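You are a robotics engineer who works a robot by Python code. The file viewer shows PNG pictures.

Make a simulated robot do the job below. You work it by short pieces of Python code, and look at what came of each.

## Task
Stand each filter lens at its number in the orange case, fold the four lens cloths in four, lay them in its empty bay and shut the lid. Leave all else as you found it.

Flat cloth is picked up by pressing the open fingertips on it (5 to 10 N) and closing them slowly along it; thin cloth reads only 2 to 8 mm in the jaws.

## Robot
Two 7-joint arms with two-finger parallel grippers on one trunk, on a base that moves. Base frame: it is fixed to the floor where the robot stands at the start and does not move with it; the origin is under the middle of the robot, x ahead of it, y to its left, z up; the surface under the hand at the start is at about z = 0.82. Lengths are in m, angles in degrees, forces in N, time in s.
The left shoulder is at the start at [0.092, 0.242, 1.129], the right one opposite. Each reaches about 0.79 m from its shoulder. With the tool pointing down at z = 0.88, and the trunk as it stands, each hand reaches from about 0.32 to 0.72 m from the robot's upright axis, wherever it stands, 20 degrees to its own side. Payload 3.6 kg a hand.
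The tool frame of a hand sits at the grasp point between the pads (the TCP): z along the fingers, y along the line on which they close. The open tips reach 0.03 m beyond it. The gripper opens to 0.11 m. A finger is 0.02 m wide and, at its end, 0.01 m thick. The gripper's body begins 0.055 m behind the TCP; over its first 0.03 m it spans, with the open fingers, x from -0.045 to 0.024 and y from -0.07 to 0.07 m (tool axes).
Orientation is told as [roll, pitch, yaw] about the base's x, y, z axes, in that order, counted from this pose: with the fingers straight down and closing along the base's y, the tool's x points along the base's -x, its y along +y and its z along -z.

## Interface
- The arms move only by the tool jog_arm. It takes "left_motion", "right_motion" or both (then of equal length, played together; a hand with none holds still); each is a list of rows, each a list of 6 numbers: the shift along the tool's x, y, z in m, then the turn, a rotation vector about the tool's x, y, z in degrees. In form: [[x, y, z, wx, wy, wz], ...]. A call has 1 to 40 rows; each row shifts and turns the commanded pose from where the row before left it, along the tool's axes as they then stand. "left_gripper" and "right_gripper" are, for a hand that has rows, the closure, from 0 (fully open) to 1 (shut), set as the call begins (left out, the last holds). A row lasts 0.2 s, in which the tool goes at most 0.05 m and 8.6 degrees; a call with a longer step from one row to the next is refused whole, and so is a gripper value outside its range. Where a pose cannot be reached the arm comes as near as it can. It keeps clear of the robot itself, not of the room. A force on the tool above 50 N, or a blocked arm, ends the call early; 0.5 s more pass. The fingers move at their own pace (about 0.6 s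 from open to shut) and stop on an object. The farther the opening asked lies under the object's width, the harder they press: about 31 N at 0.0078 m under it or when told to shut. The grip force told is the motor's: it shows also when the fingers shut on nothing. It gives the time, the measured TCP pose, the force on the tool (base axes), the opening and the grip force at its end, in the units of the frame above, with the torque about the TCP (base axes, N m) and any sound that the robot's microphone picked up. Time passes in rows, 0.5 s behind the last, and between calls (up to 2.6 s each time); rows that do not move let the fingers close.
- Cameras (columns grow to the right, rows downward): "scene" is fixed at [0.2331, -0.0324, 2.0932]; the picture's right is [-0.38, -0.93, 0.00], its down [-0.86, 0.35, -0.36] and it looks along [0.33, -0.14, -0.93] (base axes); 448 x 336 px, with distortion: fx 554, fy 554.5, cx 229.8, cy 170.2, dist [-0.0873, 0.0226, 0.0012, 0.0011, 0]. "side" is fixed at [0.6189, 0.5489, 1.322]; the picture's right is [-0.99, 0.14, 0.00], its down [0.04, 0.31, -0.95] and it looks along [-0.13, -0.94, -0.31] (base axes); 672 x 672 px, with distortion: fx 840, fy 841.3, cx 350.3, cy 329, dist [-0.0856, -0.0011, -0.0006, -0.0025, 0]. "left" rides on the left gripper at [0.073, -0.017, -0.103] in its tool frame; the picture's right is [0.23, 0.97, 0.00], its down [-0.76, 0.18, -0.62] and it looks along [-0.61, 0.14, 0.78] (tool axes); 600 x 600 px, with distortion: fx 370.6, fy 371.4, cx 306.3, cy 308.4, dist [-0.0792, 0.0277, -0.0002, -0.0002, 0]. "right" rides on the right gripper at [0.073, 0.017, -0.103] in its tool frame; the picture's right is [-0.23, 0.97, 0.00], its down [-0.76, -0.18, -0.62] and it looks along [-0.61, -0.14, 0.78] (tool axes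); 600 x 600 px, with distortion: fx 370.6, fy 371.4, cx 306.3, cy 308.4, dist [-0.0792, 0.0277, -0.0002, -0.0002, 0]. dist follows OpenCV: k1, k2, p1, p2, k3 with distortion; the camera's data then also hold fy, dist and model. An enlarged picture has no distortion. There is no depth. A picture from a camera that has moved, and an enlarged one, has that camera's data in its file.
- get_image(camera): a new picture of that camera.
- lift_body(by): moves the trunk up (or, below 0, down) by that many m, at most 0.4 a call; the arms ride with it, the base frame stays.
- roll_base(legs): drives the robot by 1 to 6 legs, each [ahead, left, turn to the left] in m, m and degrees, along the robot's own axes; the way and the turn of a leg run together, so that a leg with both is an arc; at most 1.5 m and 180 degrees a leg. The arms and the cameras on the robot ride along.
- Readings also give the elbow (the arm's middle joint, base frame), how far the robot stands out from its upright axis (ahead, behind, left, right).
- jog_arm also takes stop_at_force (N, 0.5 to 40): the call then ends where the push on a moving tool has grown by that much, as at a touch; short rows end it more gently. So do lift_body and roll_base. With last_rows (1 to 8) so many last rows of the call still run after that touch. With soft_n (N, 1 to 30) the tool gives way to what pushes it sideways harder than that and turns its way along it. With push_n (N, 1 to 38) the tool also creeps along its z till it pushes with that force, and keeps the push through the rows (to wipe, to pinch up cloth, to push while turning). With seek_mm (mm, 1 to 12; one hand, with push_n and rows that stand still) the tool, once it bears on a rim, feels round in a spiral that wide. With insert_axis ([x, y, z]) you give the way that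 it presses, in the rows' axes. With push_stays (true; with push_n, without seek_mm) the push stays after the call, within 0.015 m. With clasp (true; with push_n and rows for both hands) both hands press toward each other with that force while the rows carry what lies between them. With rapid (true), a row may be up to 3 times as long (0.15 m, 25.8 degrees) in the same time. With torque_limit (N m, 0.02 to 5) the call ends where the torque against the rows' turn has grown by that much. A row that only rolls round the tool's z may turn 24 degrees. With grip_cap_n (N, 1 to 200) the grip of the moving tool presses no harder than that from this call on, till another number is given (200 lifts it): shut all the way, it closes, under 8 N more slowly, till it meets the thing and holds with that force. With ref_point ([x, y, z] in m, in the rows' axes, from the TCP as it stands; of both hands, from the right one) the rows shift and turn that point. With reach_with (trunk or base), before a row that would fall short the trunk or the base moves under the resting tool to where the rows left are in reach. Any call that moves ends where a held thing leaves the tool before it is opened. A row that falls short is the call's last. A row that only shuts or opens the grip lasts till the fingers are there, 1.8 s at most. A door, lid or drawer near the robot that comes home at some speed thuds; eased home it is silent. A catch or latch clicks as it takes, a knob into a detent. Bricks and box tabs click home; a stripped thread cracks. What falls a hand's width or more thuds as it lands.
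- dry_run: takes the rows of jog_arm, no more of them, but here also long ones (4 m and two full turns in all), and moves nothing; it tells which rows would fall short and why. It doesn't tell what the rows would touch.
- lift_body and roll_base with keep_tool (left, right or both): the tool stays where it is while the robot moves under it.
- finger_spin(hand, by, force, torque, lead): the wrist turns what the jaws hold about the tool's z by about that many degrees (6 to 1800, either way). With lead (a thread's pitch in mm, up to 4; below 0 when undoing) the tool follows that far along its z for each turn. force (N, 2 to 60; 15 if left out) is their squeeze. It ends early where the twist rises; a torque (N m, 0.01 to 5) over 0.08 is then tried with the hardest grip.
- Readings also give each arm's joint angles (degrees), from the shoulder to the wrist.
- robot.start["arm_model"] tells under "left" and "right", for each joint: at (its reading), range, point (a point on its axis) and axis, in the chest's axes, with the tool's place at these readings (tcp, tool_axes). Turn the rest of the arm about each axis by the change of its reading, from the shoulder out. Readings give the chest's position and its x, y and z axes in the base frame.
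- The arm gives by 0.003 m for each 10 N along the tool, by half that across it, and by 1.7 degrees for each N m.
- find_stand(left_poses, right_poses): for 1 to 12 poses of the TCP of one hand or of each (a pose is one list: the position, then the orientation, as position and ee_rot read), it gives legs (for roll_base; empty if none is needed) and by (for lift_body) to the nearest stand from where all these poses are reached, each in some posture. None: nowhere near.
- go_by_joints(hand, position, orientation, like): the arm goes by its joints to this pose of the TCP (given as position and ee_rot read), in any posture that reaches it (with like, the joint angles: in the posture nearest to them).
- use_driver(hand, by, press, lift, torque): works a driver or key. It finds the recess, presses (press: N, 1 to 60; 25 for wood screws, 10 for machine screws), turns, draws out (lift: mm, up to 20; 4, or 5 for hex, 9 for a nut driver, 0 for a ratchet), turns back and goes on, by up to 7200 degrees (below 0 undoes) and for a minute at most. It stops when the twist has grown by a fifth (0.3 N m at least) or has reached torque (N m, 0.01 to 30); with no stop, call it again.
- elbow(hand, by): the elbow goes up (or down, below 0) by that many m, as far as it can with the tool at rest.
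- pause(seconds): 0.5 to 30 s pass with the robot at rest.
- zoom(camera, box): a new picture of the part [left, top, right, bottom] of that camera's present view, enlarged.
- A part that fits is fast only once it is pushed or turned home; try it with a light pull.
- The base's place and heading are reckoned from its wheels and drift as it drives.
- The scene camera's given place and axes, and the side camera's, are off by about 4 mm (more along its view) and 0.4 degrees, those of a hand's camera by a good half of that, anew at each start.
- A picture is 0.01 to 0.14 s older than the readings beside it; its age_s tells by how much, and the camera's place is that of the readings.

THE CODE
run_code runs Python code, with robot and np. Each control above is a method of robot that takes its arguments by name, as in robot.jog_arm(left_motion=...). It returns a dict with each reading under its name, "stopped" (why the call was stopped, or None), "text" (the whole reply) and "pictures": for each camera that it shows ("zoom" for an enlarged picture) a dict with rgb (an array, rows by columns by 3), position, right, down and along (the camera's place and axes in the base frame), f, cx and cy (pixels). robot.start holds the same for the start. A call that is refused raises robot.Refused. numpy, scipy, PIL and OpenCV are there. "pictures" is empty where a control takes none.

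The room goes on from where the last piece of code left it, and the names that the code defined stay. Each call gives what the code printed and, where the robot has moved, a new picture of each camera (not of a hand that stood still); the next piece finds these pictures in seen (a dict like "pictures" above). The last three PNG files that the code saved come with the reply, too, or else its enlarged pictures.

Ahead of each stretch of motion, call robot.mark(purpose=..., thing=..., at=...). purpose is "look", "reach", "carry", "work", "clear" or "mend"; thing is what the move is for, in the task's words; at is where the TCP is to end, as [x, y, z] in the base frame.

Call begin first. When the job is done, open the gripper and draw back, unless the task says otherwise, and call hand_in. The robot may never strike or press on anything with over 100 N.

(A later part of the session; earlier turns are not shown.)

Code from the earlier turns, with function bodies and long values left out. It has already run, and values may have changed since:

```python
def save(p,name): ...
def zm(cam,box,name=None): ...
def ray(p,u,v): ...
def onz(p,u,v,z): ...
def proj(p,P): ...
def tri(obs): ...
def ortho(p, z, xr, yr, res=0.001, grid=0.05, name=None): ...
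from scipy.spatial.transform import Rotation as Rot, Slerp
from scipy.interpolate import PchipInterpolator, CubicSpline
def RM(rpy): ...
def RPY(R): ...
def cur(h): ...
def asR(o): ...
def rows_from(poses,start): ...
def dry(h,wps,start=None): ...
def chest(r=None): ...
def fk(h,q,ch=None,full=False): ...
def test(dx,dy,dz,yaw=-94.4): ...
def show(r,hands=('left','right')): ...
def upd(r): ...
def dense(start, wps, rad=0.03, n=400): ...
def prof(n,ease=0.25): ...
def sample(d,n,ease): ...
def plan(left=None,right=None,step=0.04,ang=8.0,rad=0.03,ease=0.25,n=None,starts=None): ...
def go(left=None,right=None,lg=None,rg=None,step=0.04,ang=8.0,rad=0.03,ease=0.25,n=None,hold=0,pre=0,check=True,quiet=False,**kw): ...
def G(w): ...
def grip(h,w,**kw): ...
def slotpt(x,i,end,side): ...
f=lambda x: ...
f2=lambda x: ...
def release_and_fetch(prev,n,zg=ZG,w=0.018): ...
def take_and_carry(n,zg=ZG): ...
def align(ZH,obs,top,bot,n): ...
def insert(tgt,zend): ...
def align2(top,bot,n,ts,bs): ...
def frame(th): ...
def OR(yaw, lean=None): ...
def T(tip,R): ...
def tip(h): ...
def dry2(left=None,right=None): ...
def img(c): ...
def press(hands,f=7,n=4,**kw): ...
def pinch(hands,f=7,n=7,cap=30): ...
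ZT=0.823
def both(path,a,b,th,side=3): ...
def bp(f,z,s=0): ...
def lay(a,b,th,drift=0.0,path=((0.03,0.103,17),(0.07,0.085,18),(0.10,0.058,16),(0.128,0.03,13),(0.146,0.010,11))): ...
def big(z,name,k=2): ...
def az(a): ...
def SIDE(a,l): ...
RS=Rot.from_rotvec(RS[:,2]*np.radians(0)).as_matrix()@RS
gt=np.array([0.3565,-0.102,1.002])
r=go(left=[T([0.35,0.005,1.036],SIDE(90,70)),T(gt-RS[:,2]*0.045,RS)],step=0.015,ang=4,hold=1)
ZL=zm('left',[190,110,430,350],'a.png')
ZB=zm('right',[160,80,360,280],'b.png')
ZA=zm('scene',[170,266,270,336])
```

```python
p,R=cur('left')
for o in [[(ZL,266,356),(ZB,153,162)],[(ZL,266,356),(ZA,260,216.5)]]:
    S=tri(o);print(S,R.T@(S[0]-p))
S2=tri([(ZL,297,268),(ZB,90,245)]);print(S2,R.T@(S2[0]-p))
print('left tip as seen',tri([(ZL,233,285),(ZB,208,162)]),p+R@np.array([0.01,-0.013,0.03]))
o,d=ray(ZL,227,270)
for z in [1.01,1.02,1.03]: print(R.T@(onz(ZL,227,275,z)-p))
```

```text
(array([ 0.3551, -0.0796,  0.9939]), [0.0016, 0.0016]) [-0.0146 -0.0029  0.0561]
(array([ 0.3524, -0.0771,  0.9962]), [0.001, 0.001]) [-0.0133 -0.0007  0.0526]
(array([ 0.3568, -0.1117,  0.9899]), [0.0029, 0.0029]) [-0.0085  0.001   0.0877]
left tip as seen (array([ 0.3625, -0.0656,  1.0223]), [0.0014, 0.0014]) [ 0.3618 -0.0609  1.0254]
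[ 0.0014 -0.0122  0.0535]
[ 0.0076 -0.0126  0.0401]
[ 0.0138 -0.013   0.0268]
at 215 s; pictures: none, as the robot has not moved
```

```python
r=go(left=[(p+R@np.array([-0.001,-0.004,0.012]),R),(p+R@np.array([-0.002,-0.004,0.046]),R)],step=0.012,rad=0.008)
ZL=zm('left',[190,110,430,350],'a.png')
r=grip('left',0,grip_cap_n=200)
ZL=zm('left',[190,110,430,350],'b.png')
ZB=zm('right',[160,80,360,280],'c.png')
```

```text
t=216.9 stopped=None
 left p=[ 0.355  -0.0738  1.0091] rot=[-1.2 72.1 98.9] F=[-0.1  0.2 -0.1] w=0.0238 gf=0.1 q=[ 111.    14.7 -111.1  114.7   -0.3  -20.1  -73.1]
  left joints allow a turn about the tool's z of: [190.0, -340.0]
  stops so far: 1
t=218.8 stopped=None
 left p=[ 0.3546 -0.0734  1.0103] rot=[-1.2 72.1 98.9] F=[ 0.1  0.3 -0.3] w=0.0020 gf=30.6 q=[ 111.3   14.8 -111.1  114.9   -0.2  -20.1  -73.1]
  left_mean force: [0.15, 0.05, -0.05]
  right_mean force: [0.15, -0.51, -0.16]
  left joints allow a turn about the tool's z of: [190.0, -340.0]
  stops so far: 1
at 219 s; pictures: scene, left, side, a.png, b.png, c.png
```

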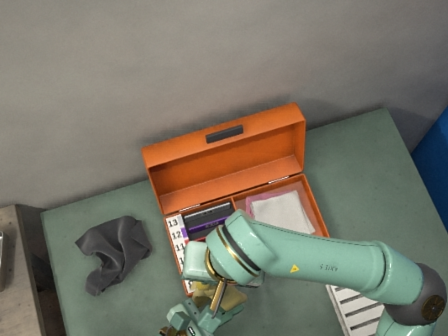

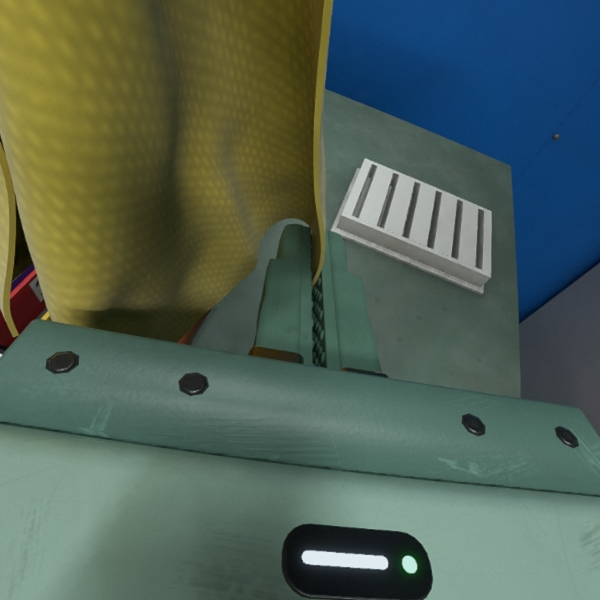

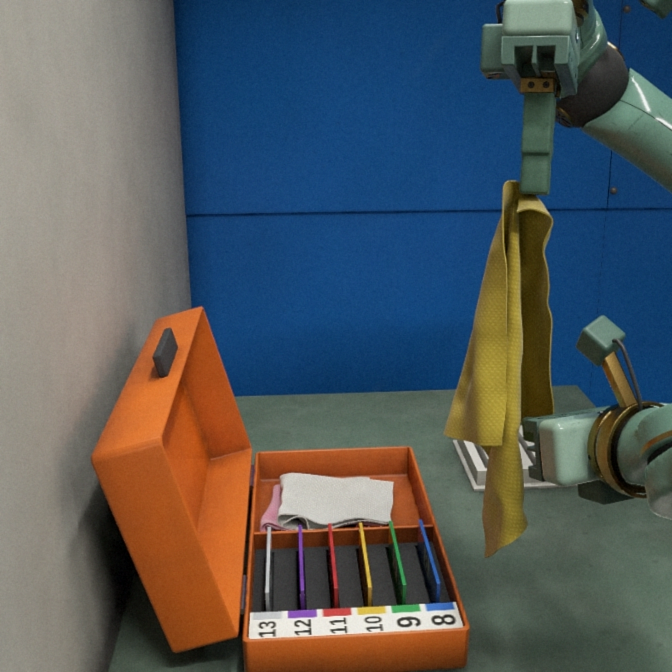

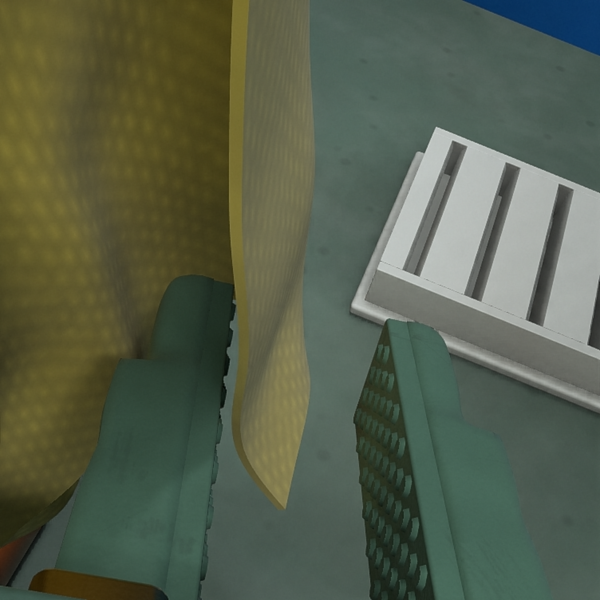

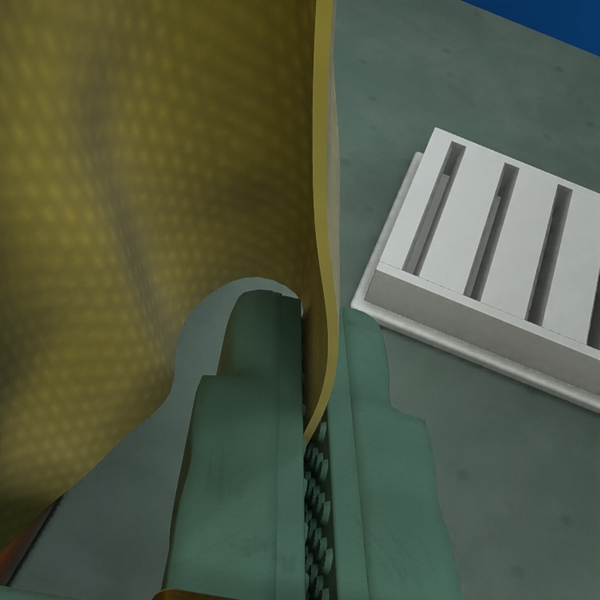

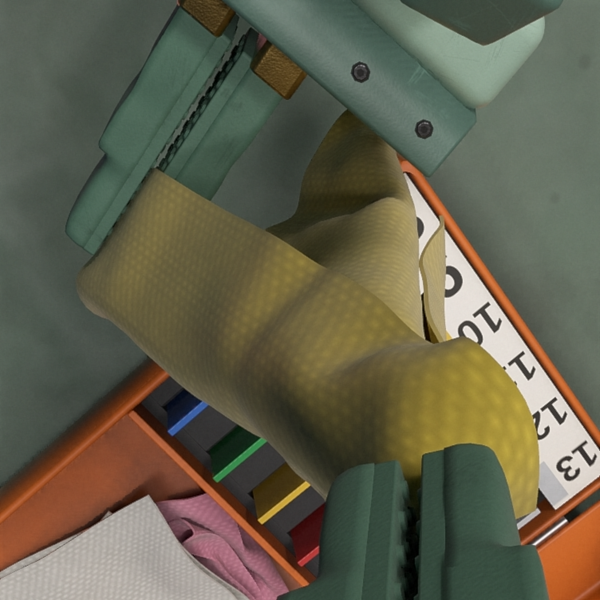

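```python
tl=tip('left');tr=tip('right');rel0=tl-tr;print(rel0,np.linalg.norm(rel0))
THY=-5.0;UY,VY=frame(THY)
def spread_path(tr0,tr1,rel0,rel1,RL0,RL1,RR0,RR1,n=8,dip=0.02,zlate=2.0):
    Lp=[];Rp=[]
    d0=rel0/np.linalg.norm(rel0);d1=rel1/np.linalg.norm(rel1);om=np.arccos(d0@d1)
    sL=Slerp([0,1],Rot.from_matrix([RL0,RL1]));sR=Slerp([0,1],Rot.from_matrix([RR0,RR1]))
    for t in np.linspace(0,1,n+1)[1:]:
        d=(np.sin((1-t)*om)*d0+np.sin(t*om)*d1)/np.sin(om)
        ln=(1-t)*np.linalg.norm(rel0)+t*np.linalg.norm(rel1)-dip*np.sin(np.pi*t)
        pr=tr0+(tr1-tr0)*np.array([t,t,t**zlate])
        Rp.append(T(pr,sR(t).as_matrix()));Lp.append(T(pr+d*ln,sL(t).as_matrix()))
    return Lp,Rp
def go2(Lp,Rp,k=3,ease=0.2,**kw):
    # both hands through matching waypoints at the same times
    m={}
    for h,W in (('left',Lp),('right',Rp)):
        s=cur(h);P=np.array([s[0]]+[w[0] for w in W]);Rs=Rot.from_matrix([s[1]]+[w[1] for w in W])
        u=np.arange(len(P));t=np.minimum(prof(int(k*len(W)),ease)*u[-1],u[-1])
        X=PchipInterpolator(u,P)(t);Q=Slerp(u,Rs)(t).as_matrix()
        m[h+'_motion']=rows_from(list(zip(X,Q)),s)
    t=robot.dry_run(**m)['text']
    if 'every row is in reach' not in t: raise RuntimeError(t)
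    r=upd(robot.jog_arm(**m,**kw));show(r);print('elbows',r['left_elbow'],r['right_elbow']);return r
Lp,Rp=spread_path(tr,np.array([0.44,0.025,1.13]),rel0,VY*0.2,cur('left')[1],OR(THY+90,VY[:2]*12),cur('right')[1],OR(THY-90,-VY[:2]*15))
robot.mark(purpose='work',thing='yellow lens cloth',at=list(Rp[-1][0]))
r=go2(Lp,Rp,k=3)
```

```text
[-0.0306 -0.0419 -0.2194] 0.22547542729533807
t=224.5 stopped=None
 left p=[0.4578 0.2299 1.1596] rot=[ 0. 12. 85.] F=[-0.2 -0.3  0.3] w=0.0020 gf=31.3 q=[ 149.5   27.4 -124.7   82.7  -68.6   98.4  -84.3]
 right p=[0.4394 0.0174 1.1589] rot=[  0.   15.3 -95. ] F=[0.2 0.1 0.2] w=0.0017 gf=30.3 q=[ 120.1   24.6  -76.5   86.1 -109.5  119.7  -57.7]
  left joints allow a turn about the tool's z of: [90.0, -260.0]
  right joints allow a turn about the tool's z of: [250.0, -110.0]
  stops so far: 1
elbows [0.2298, 0.444, 1.3308] [0.304, -0.2651, 1.2288]
at 225 s; pictures: scene, right, left, side
```

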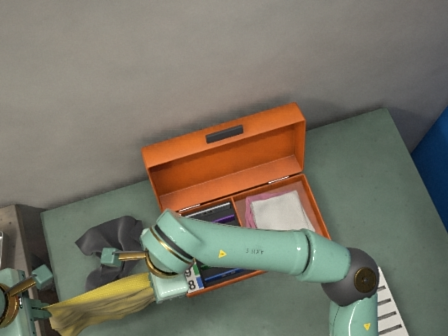

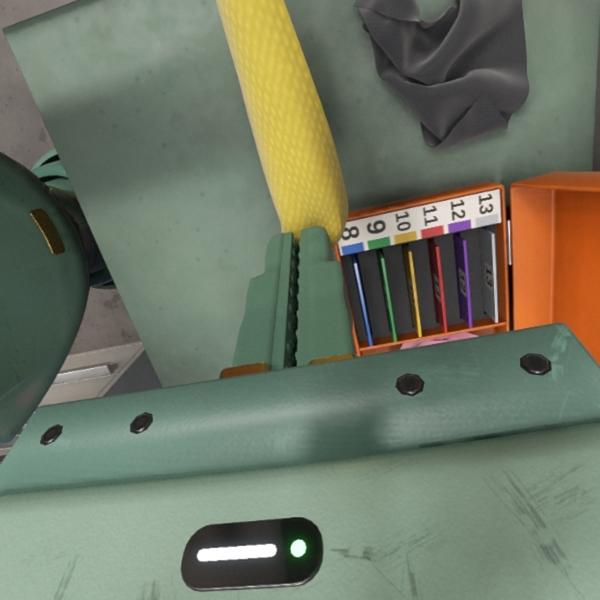

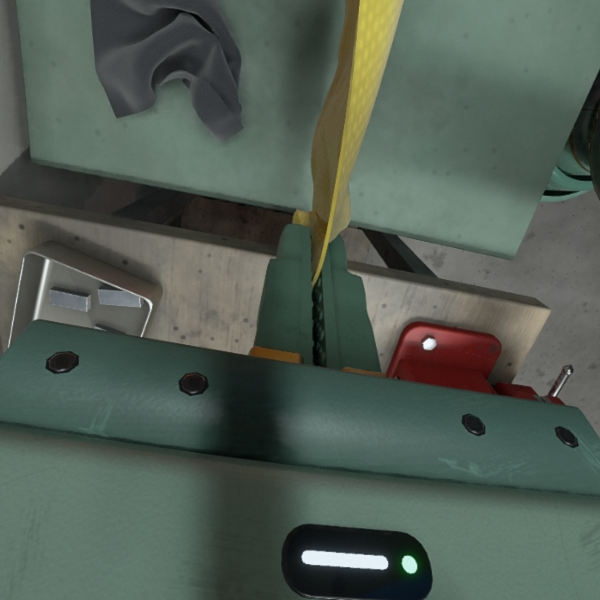

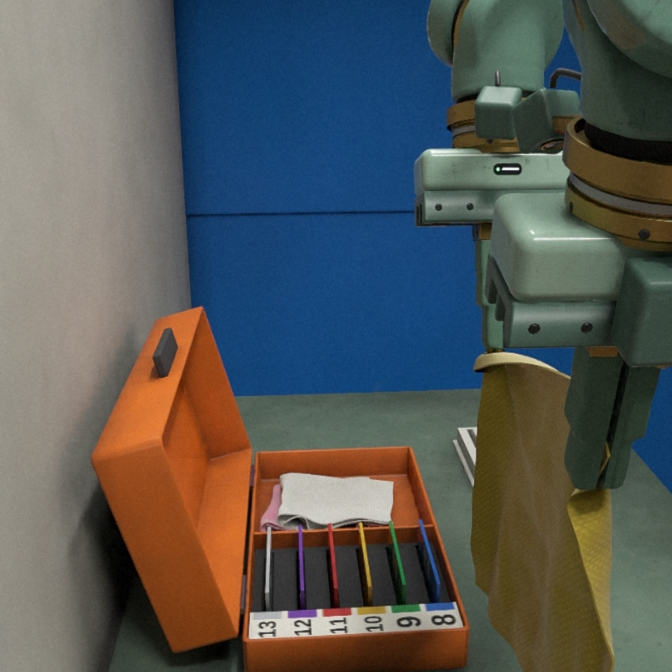

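```python
ZA=zm('scene',[30,250,180,336]);big(ZA,'a.png')
ZS=zm('side',[400,320,672,672],'c.png')
ZL=zm('left',[220,0,480,300],'b.png')
```

```text
at 226 s; pictures: a.png, c.png, b.png
```

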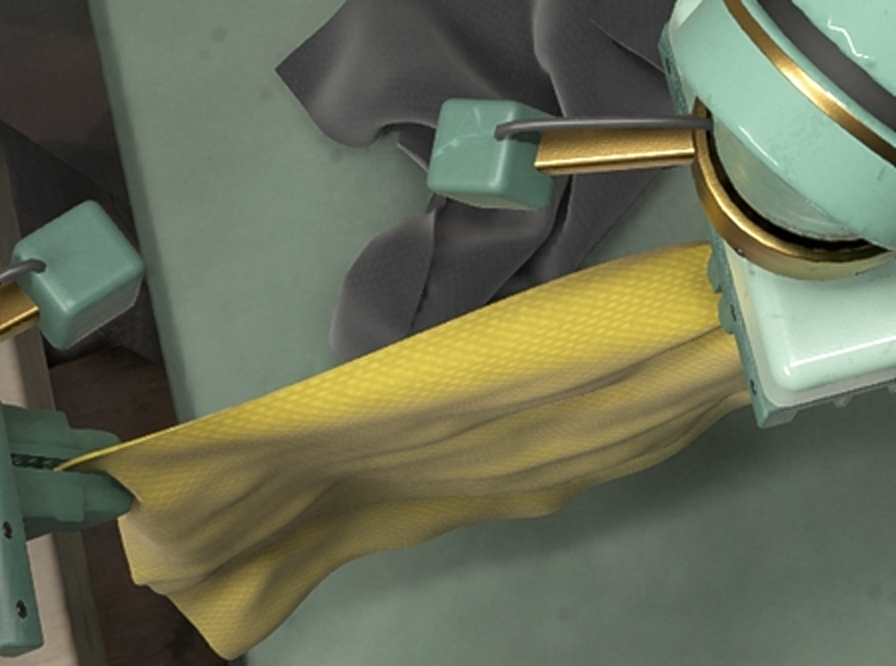

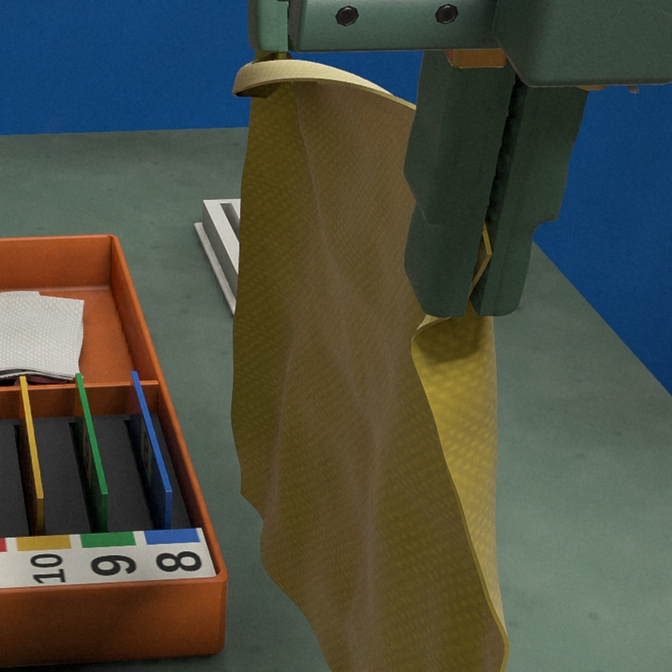

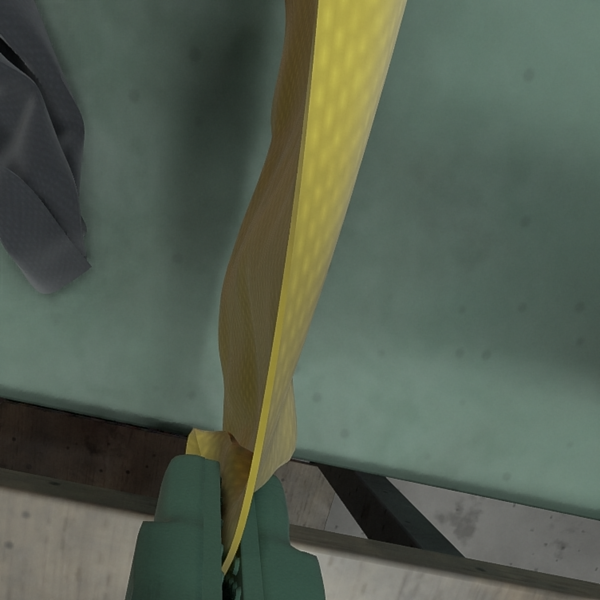

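```python
tl=tip('left');tr=tip('right')
def hz(p,z): return np.array([p[0],p[1],z])
path=[(0.004,0.262,11),(0.014,0.228,10),(0.048,0.205,9),(0.09,0.172,8),(0.13,0.138,7),(0.168,0.106,6)]
Lp=[T(hz(tl-UY*b,ZT-0.002+h),OR(THY+90,VY[:2]*s_)) for b,h,s_ in path]
Rp=[T(hz(tr-UY*b,ZT+h),OR(THY-90,-VY[:2]*(s_+2))) for b,h,s_ in path]
r=go2(Lp,Rp,k=2.5,ease=0.15)
ortho(img('left'),ZT+0.001,(0.2,0.55),(-0.05,0.35),res=0.0006,name='a.png');ortho(img('right'),ZT+0.001,(0.2,0.55),(-0.05,0.35),res=0.0006,name='b.png');
ZA=zm('scene',[40,256,200,336]);big(ZA,'c.png')
```

```text
t=229.6 stopped=None
 left p=[0.2905 0.2416 0.9567] rot=[ 0.3  6.  85.2] F=[-0.2  0.   0.5] w=0.0020 gf=30.9 q=[ 139.4   43.  -127.4  137.2  -94.6   69.1  -32.4]
 right p=[0.272  0.0353 0.9597] rot=[ -0.3   8.  -95.1] F=[ 0.1 -0.1  0.1] w=0.0017 gf=30.6 q=[  97.2   26.4  -81.6  132.  -126.4  109.4  -14.8]
  left joints allow a turn about the tool's z of: [140.0, -210.0]
  right joints allow a turn about the tool's z of: [210.0, -170.0]
  stops so far: 1
elbows [0.229, 0.5179, 1.2642] [0.3179, -0.274, 1.1101]
at 230 s; pictures: scene, right, left, side, a.png, b.png, c.png
```

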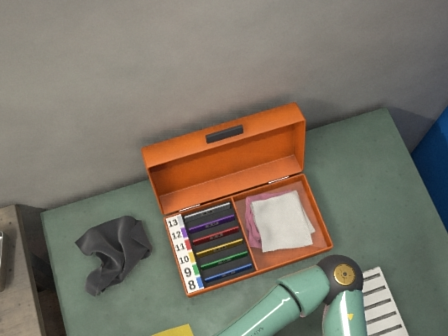

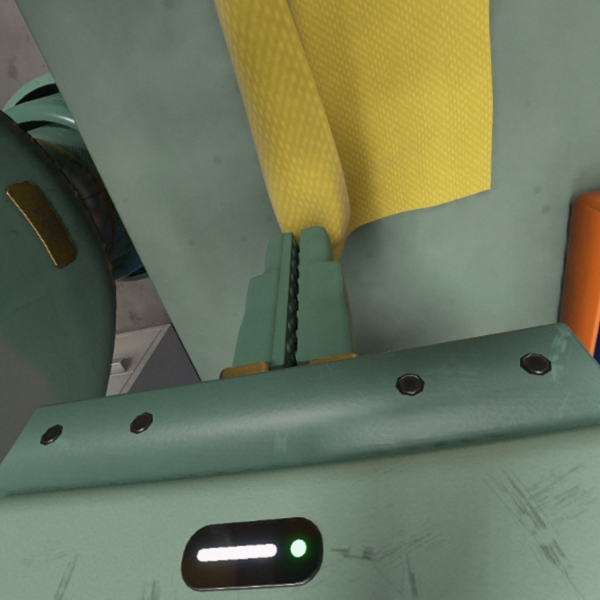

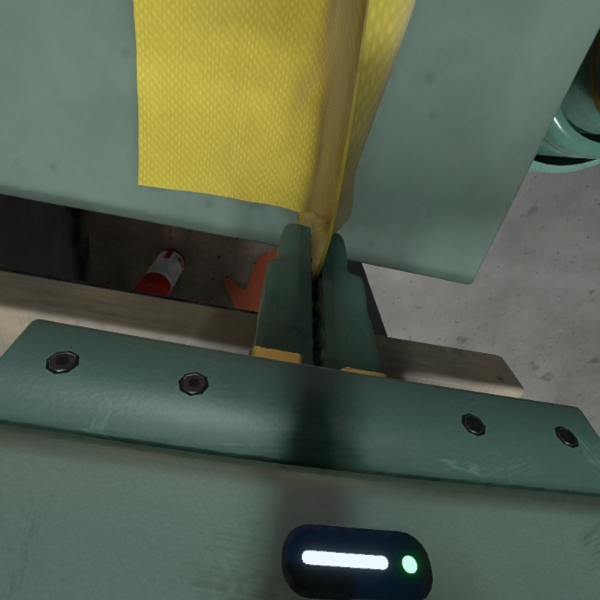

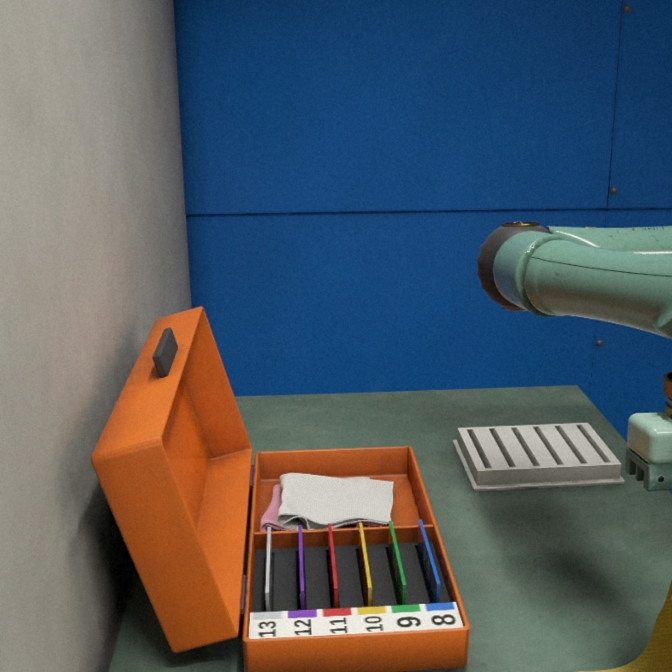

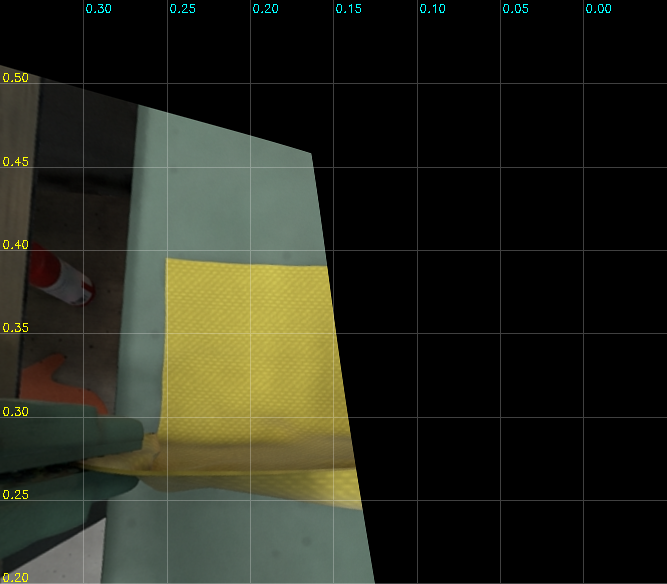

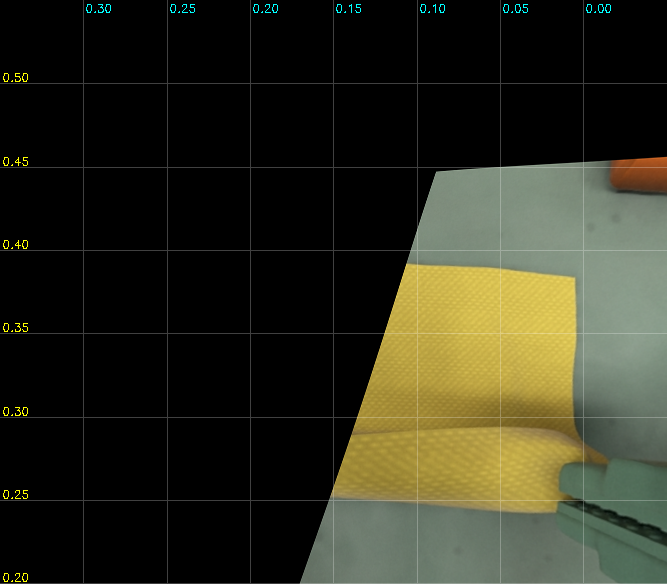

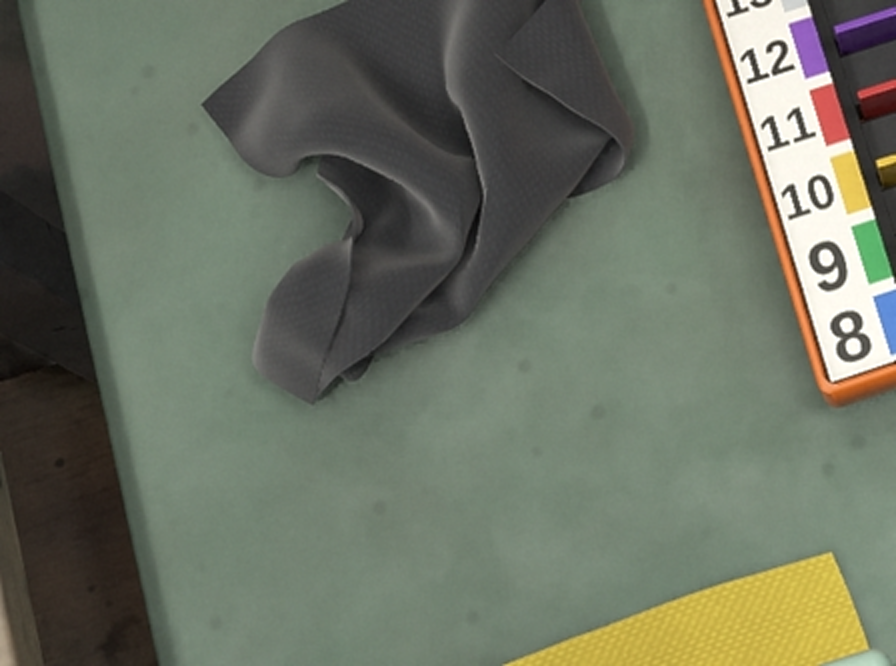

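```python
tl=tip('left');tr=tip('right');print(tl,tr)
THY=-3.0;UY,VY=frame(THY)
Lp=[T([0.308,0.238,ZT+0.100],OR(THY+90,VY[:2]*6+UY[:2]*5)),T([0.335,0.238,ZT+0.08],OR(THY+90,VY[:2]*6+UY[:2]*12)),T([0.355,0.238,ZT+0.05],OR(THY+90,VY[:2]*6+UY[:2]*18))]
Rp=[T([0.296,0.034,ZT+0.104],OR(THY-90,-VY[:2]*10+UY[:2]*5)),T([0.326,0.029,ZT+0.084],OR(THY-90,-VY[:2]*14+UY[:2]*12)),T([0.348,0.026,ZT+0.054],OR(THY-90,-VY[:2]*18+UY[:2]*18))]
r=go2(Lp,Rp,k=2.7,ease=0.25)
ZB=zm('right',[150,0,450,330],'b.png');ZL=zm('left',[150,0,480,330],'a.png')
ZA=zm('scene',[90,276,210,336]);big(ZA,'c.png')
```

```text
[0.2901 0.2385 0.9269] [0.2722 0.0395 0.93  ]
t=231.7 stopped=None
 left p=[0.3641 0.2398 0.9014] rot=[17.9  5.7 87.7] F=[-0.1 -0.8 -0.4] w=0.0020 gf=30.9 q=[ 123.6   33.1 -127.7  106.7  -80.    78.5  -60.1]
 right p=[0.3571 0.0158 0.9043] rot=[-18.4  17.8 -96. ] F=[0.3 0.7 0.5] w=0.0017 gf=30.6 q=[  85.8   33.5  -79.9  106.9 -110.6   98.6  -45.9]
  left joints allow a turn about the tool's z of: [110.0, -240.0]
  right joints allow a turn about the tool's z of: [250.0, -130.0]
  stops so far: 1
elbows [0.2861, 0.473, 1.214] [0.294, -0.3089, 1.058]
at 232 s; pictures: scene, right, left, side, b.png, a.png, c.png
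```

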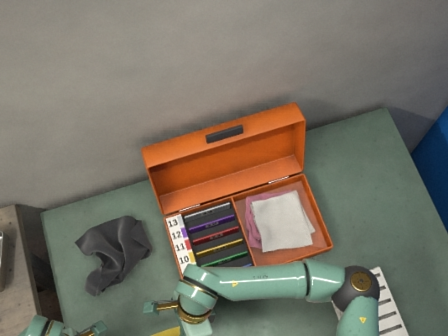

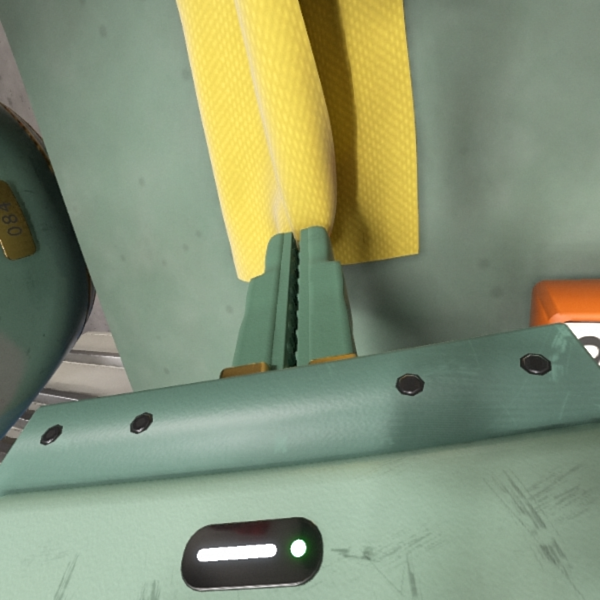

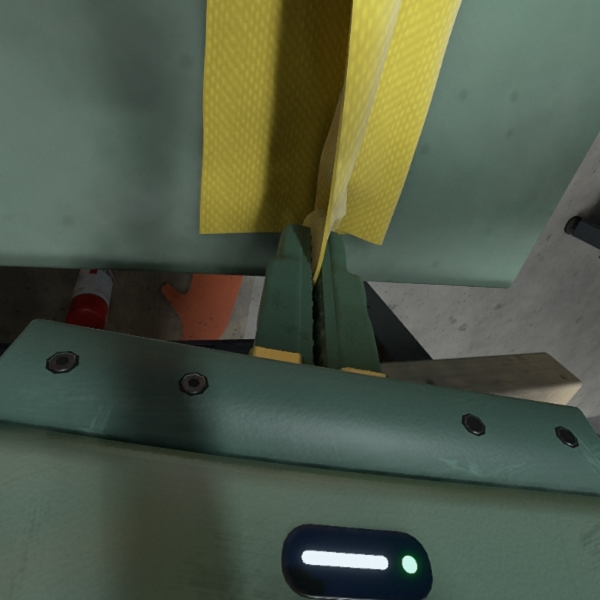

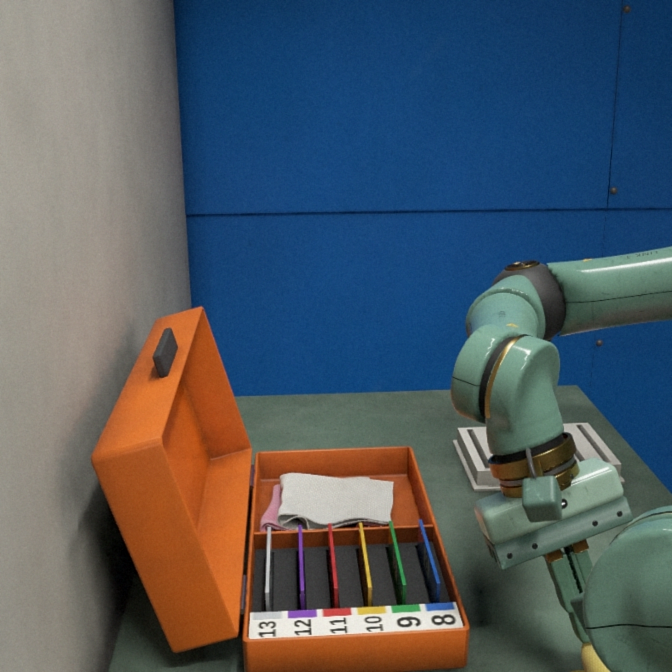

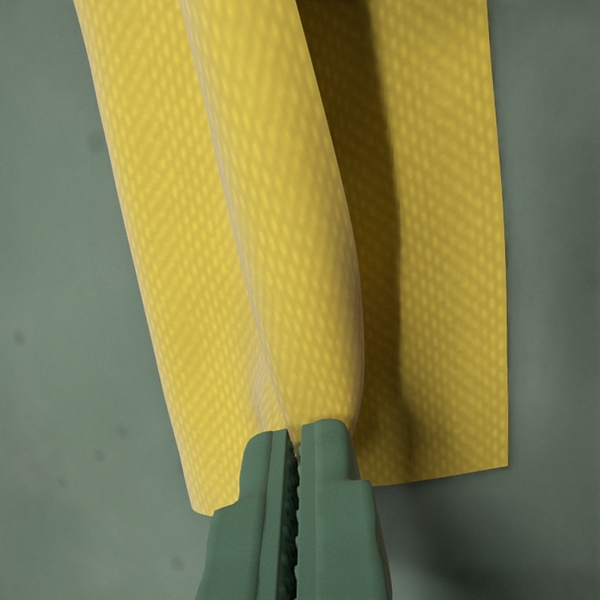

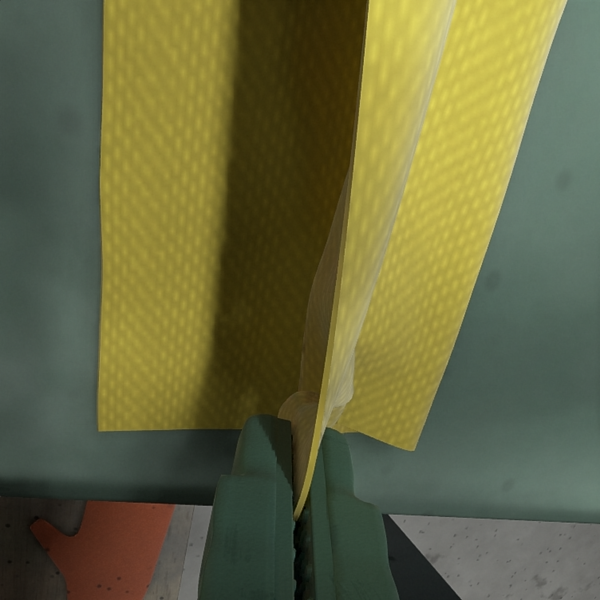

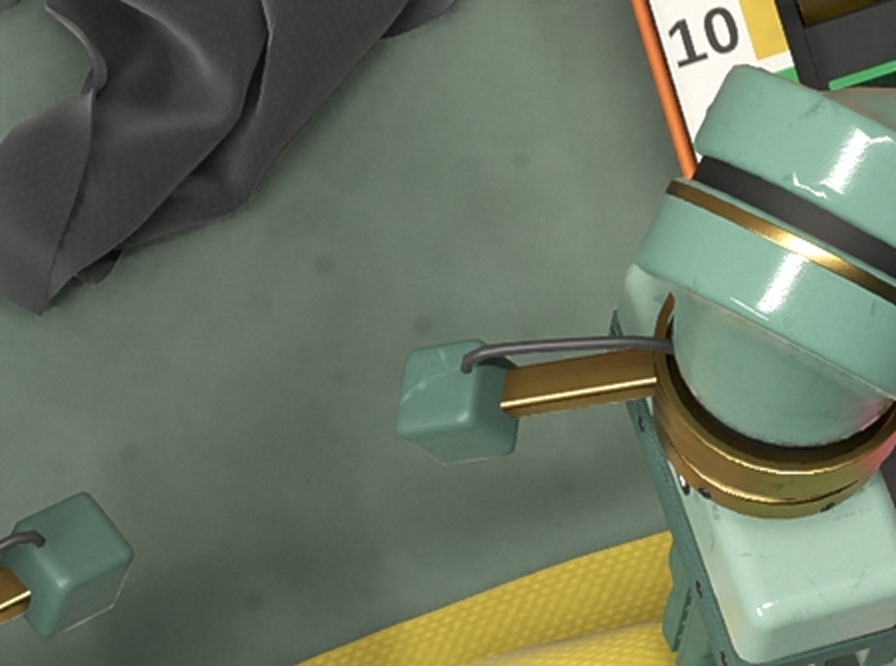

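```python
print(onz(ZL,98,431,ZT+0.001),onz(ZL,413,450,ZT+0.004),'|',onz(ZB,508,466,ZT+0.001),onz(ZB,195,512,ZT+0.004))
print(tip('left'),tip('right'))
```

```text
[0.3927 0.2522 0.824 ] [0.2887 0.256  0.827 ] | [0.3856 0.0043 0.824 ] [0.2773 0.0027 0.827 ]
[0.3548 0.2373 0.873 ] [0.3486 0.0254 0.8772]
at 232 s; pictures: none, as the robot has not moved
```

```python
robot.mark(purpose='mend',thing='yellow lens cloth',at=[0.36,0.025,0.87])
def LR(xl,xr,h,l,yl=0.238,yr=0.027,sl=6,sr=16):
    return T([xl,yl,ZT-0.002+h],OR(THY+90,VY[:2]*sl+UY[:2]*l)),T([xr,yr,ZT+0.004+h],OR(THY-90,-VY[:2]*sr+UY[:2]*l))
W=[LR(0.33,0.322,0.085,12),LR(0.295,0.286,0.103,7),LR(0.272,0.262,0.098,5),LR(0.260,0.25,0.084,5)]
r=go2([w[0] for w in W],[w[1] for w in W],k=2.3,ease=0.25)
ZB=zm('right',[150,0,520,330],'b.png');ZL=zm('left',[100,0,450,330],'a.png')
```

```text
t=234.1 stopped=None
 left p=[0.2626 0.2416 0.9346] rot=[ 5.1  6.  87.4] F=[ 0.2 -0.9  0.3] w=0.0020 gf=31.1 q=[ 135.8   42.7 -128.3  139.8  -95.3   67.8  -27.6]
 right p=[0.252  0.0191 0.94  ] rot=[ -5.1  15.9 -93.4] F=[0.3 0.9 0.1] w=0.0017 gf=30.4 q=[  89.2   35.3  -79.2  137.9 -124.1  100.1  -16.7]
  left joints allow a turn about the tool's z of: [140.0, -200.0]
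  right joints allow a turn about the tool's z of: [220.0, -170.0]
  stops so far: 1
elbows [0.238, 0.5169, 1.2508] [0.2929, -0.318, 1.0751]
at 234 s; pictures: scene, right, left, side, b.png, a.png
```

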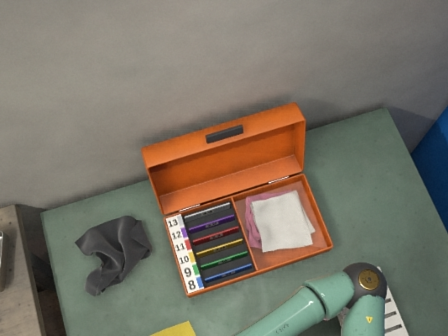

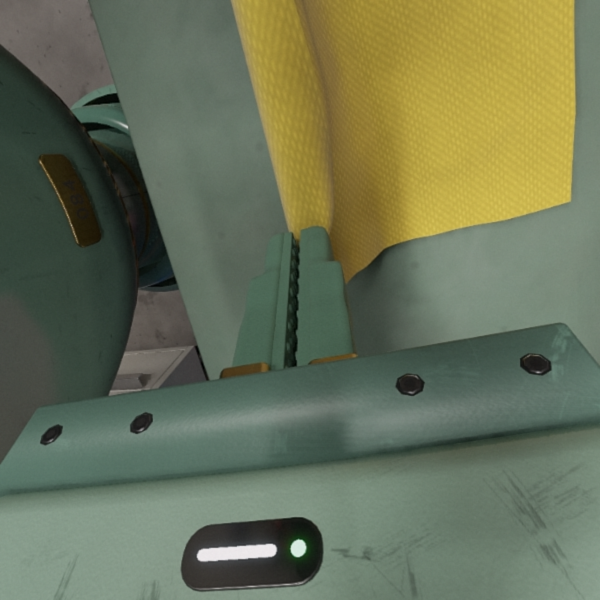

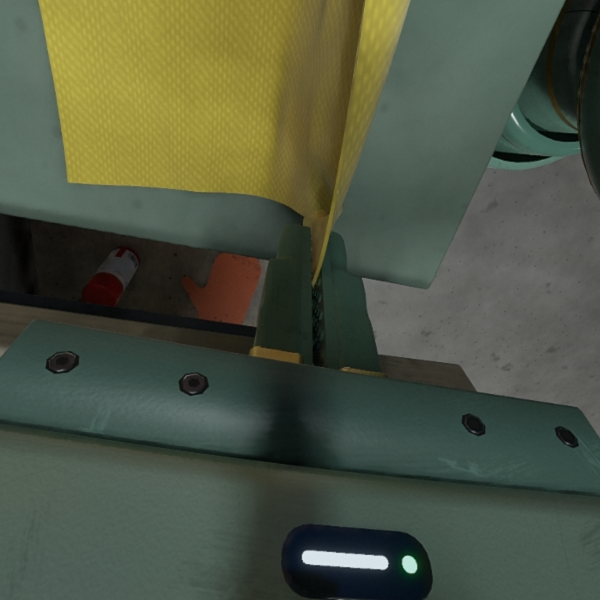

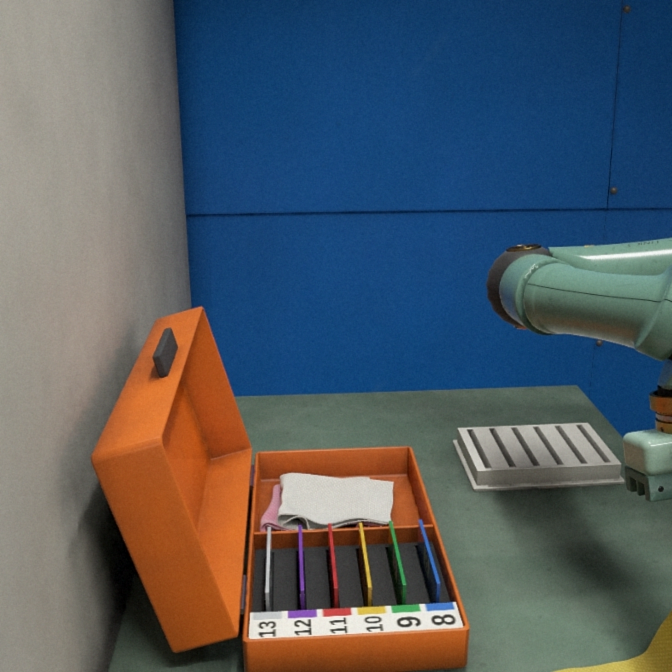

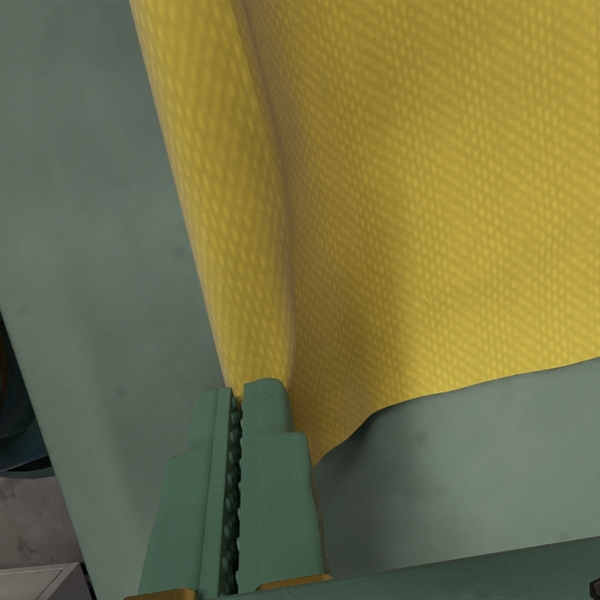

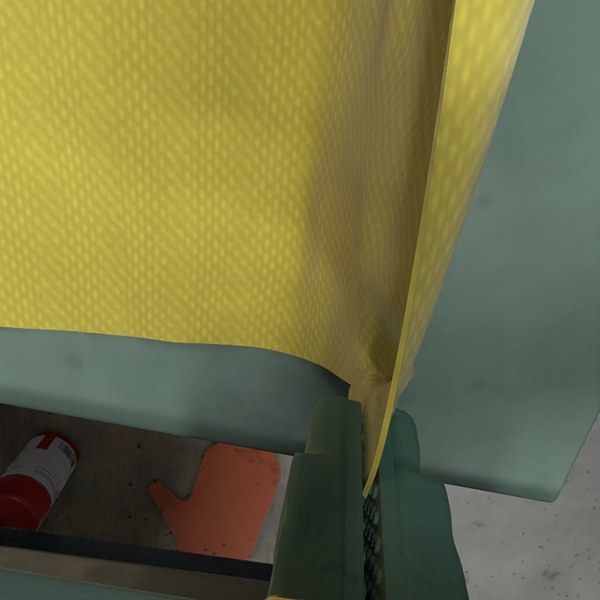

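```python
print(onz(seen['left'],68,182,ZT+0.001),onz(seen['right'],571,202,ZT+0.001))
robot.mark(purpose='work',thing='yellow lens cloth',at=[0.37,0.02,0.865])
W=[LR(0.263,0.254,0.070,6),LR(0.288,0.281,0.062,10),LR(0.322,0.317,0.048,15),LR(0.345,0.343,0.028,18)]
r=go2([w[0] for w in W],[w[1] for w in W],k=2.3,ease=0.25)
ZB=zm('right',[150,0,480,330],'b.png');ZL=zm('left',[150,0,480,330],'a.png')
```

```text
[0.3859 0.2486 0.824 ] [0.3895 0.0018 0.824 ]
t=236.4 stopped=None
 left p=[0.3547 0.2407 0.8775] rot=[18.   5.8 87.9] F=[ 0.1 -0.8  0.1] w=0.0020 gf=31.5 q=[ 121.5   33.  -129.4  108.2  -81.    74.3  -57.3]
 right p=[0.3511 0.0173 0.8818] rot=[-18.3  15.5 -96. ] F=[ 0.4  0.5 -0.1] w=0.0017 gf=30.2 q=[  85.2   32.6  -83.   106.9 -112.2   97.   -44.1]
  left joints allow a turn about the tool's z of: [110.0, -230.0]
  right joints allow a turn about the tool's z of: [240.0, -130.0]
  stops so far: 1
elbows [0.289, 0.4731, 1.2041] [0.295, -0.305, 1.0528]
at 236 s; pictures: scene, right, left, side, b.png, a.png
```

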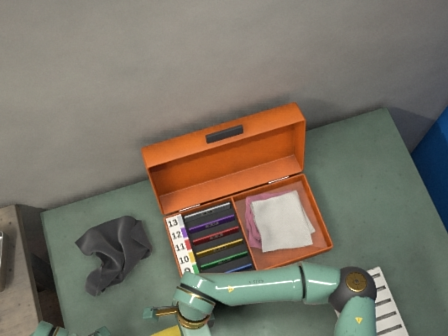

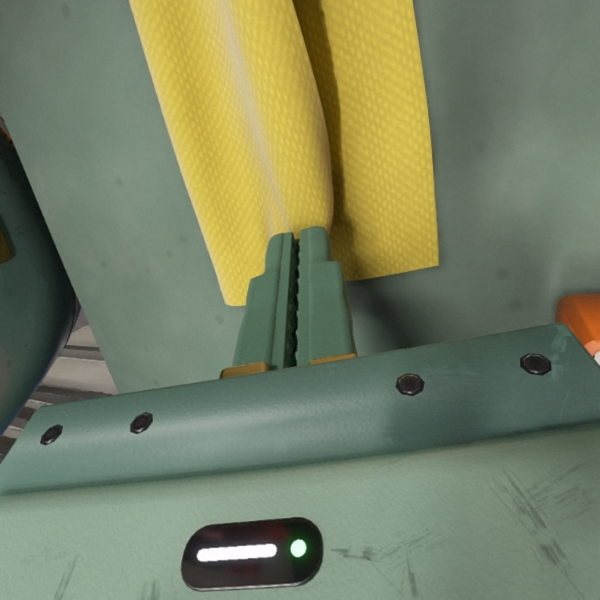

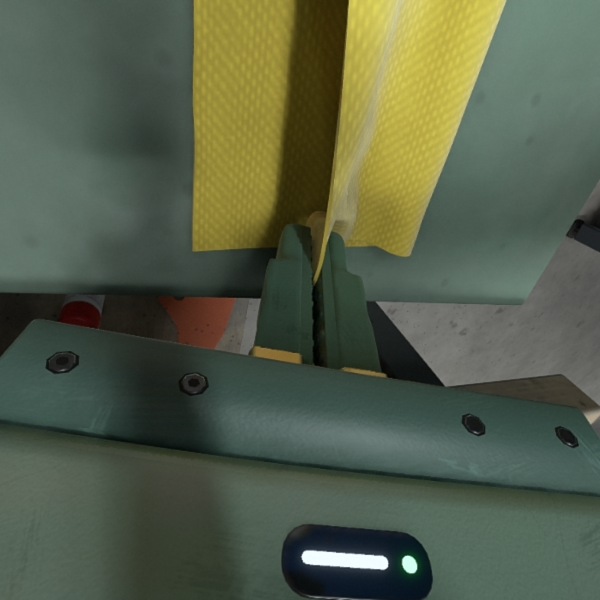

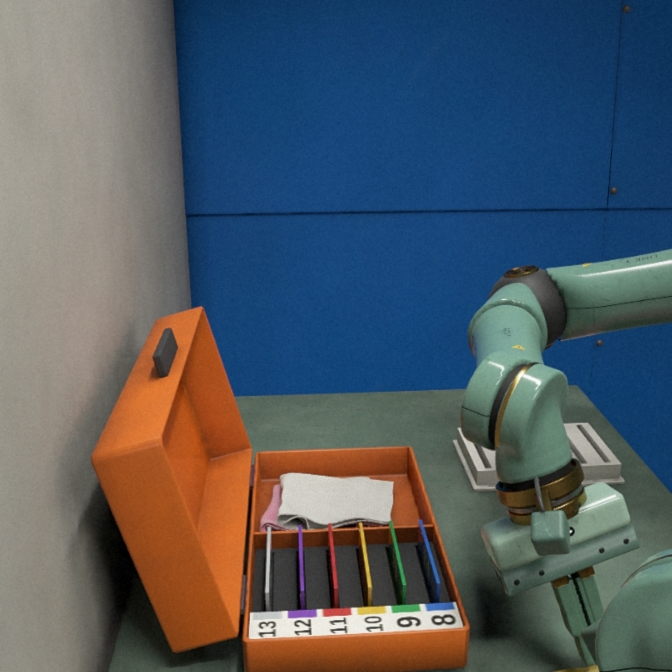

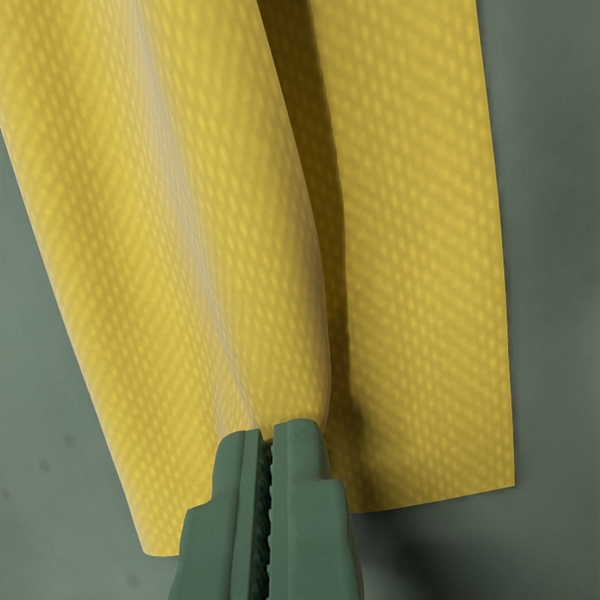

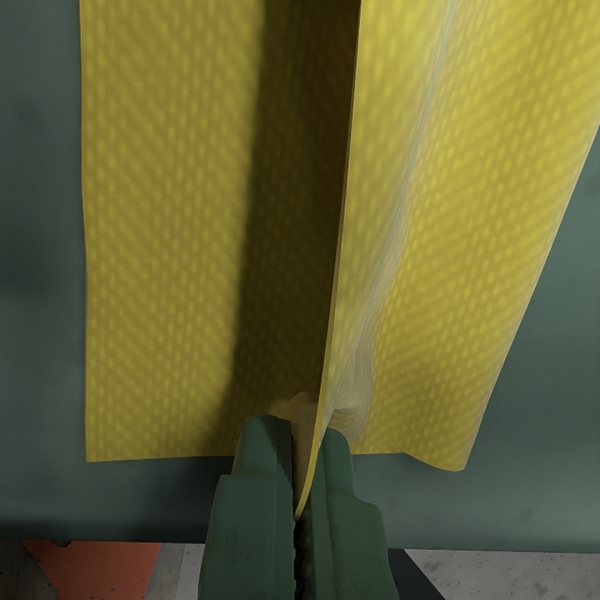

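```python
print(onz(ZL,87,461,ZT+0.001),onz(ZL,464,468,ZT+0.005),'|',onz(ZB,514,486,ZT+0.001),onz(ZB,144,552,ZT+0.005))
print(tip('left'),tip('right'))
```

```text
[0.3884 0.2505 0.824 ] [0.2759 0.2506 0.828 ] | [0.3899 0.0027 0.824 ] [ 0.2728 -0.0047  0.828 ]
[0.3453 0.2382 0.8491] [0.3425 0.0259 0.8544]
at 236 s; pictures: none, as the robot has not moved
```

```python
W=[LR(0.359,0.360,0.018,20,0.238,0.026),LR(0.369,0.372,0.010,20,0.238,0.026)]
r=go2([w[0] for w in W],[w[1] for w in W],k=2,ease=0.3)
robot.mark(purpose='clear',thing='yellow lens cloth',at=[0.38,0.025,0.93])
W=[LR(0.377,0.380,0.035,18,0.24,0.022),LR(0.378,0.378,0.075,8,0.24,0.022,4,6)]
r=go(left=[w[0] for w in W],right=[w[1] for w in W],lg=G(0.032),rg=G(0.032),pre=2,step=0.02,ang=5)
ortho(img('left'),ZT+0.002,(0.22,0.47),(-0.05,0.35),res=0.0005,name='a.png');ortho(img('right'),ZT+0.002,(0.22,0.47),(-0.05,0.35),res=0.0005,name='b.png');
```

```text
t=237.7 stopped=None
 left p=[0.3795 0.2405 0.8593] rot=[20.   6.  88.2] F=[-0.1 -0.8  0.2] w=0.0020 gf=31.2 q=[ 117.4   30.1 -129.1   99.2  -79.    76.7  -64.1]
 right p=[0.3819 0.0176 0.8636] rot=[-20.7  15.9 -95.7] F=[0.1 0.5 0.4] w=0.0017 gf=30.2 q=[  84.9   29.5  -84.5   96.1 -109.5   97.5  -53. ]
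  left joints allow a turn about the tool's z of: [100.0, -240.0]
  right joints allow a turn about the tool's z of: [250.0, -120.0]
  stops so far: 1
elbows [0.3011, 0.459, 1.1869] [0.3009, -0.2899, 1.0493]
t=239.8 stopped=None
 left p=[0.3823 0.242  0.9255] rot=[ 8.2  4.2 87.1] F=[-0.3  0.4 -0.3] w=0.0319 gf=0.0 q=[ 128.8   34.1 -127.9  110.5  -85.4   74.7  -53.7]
 right p=[0.3821 0.0191 0.9321] rot=[ -8.1   5.7 -93.6] F=[ 0.5 -0.6  0. ] w=0.0319 gf=0.0 q=[  97.1   26.8  -86.3  104.6 -118.7  107.   -43.1]
  left joints allow a turn about the tool's z of: [110.0, -230.0]
  right joints allow a turn about the tool's z of: [240.0, -130.0]
  stops so far: 1
at 240 s; pictures: scene, right, left, side, a.png, b.png
```

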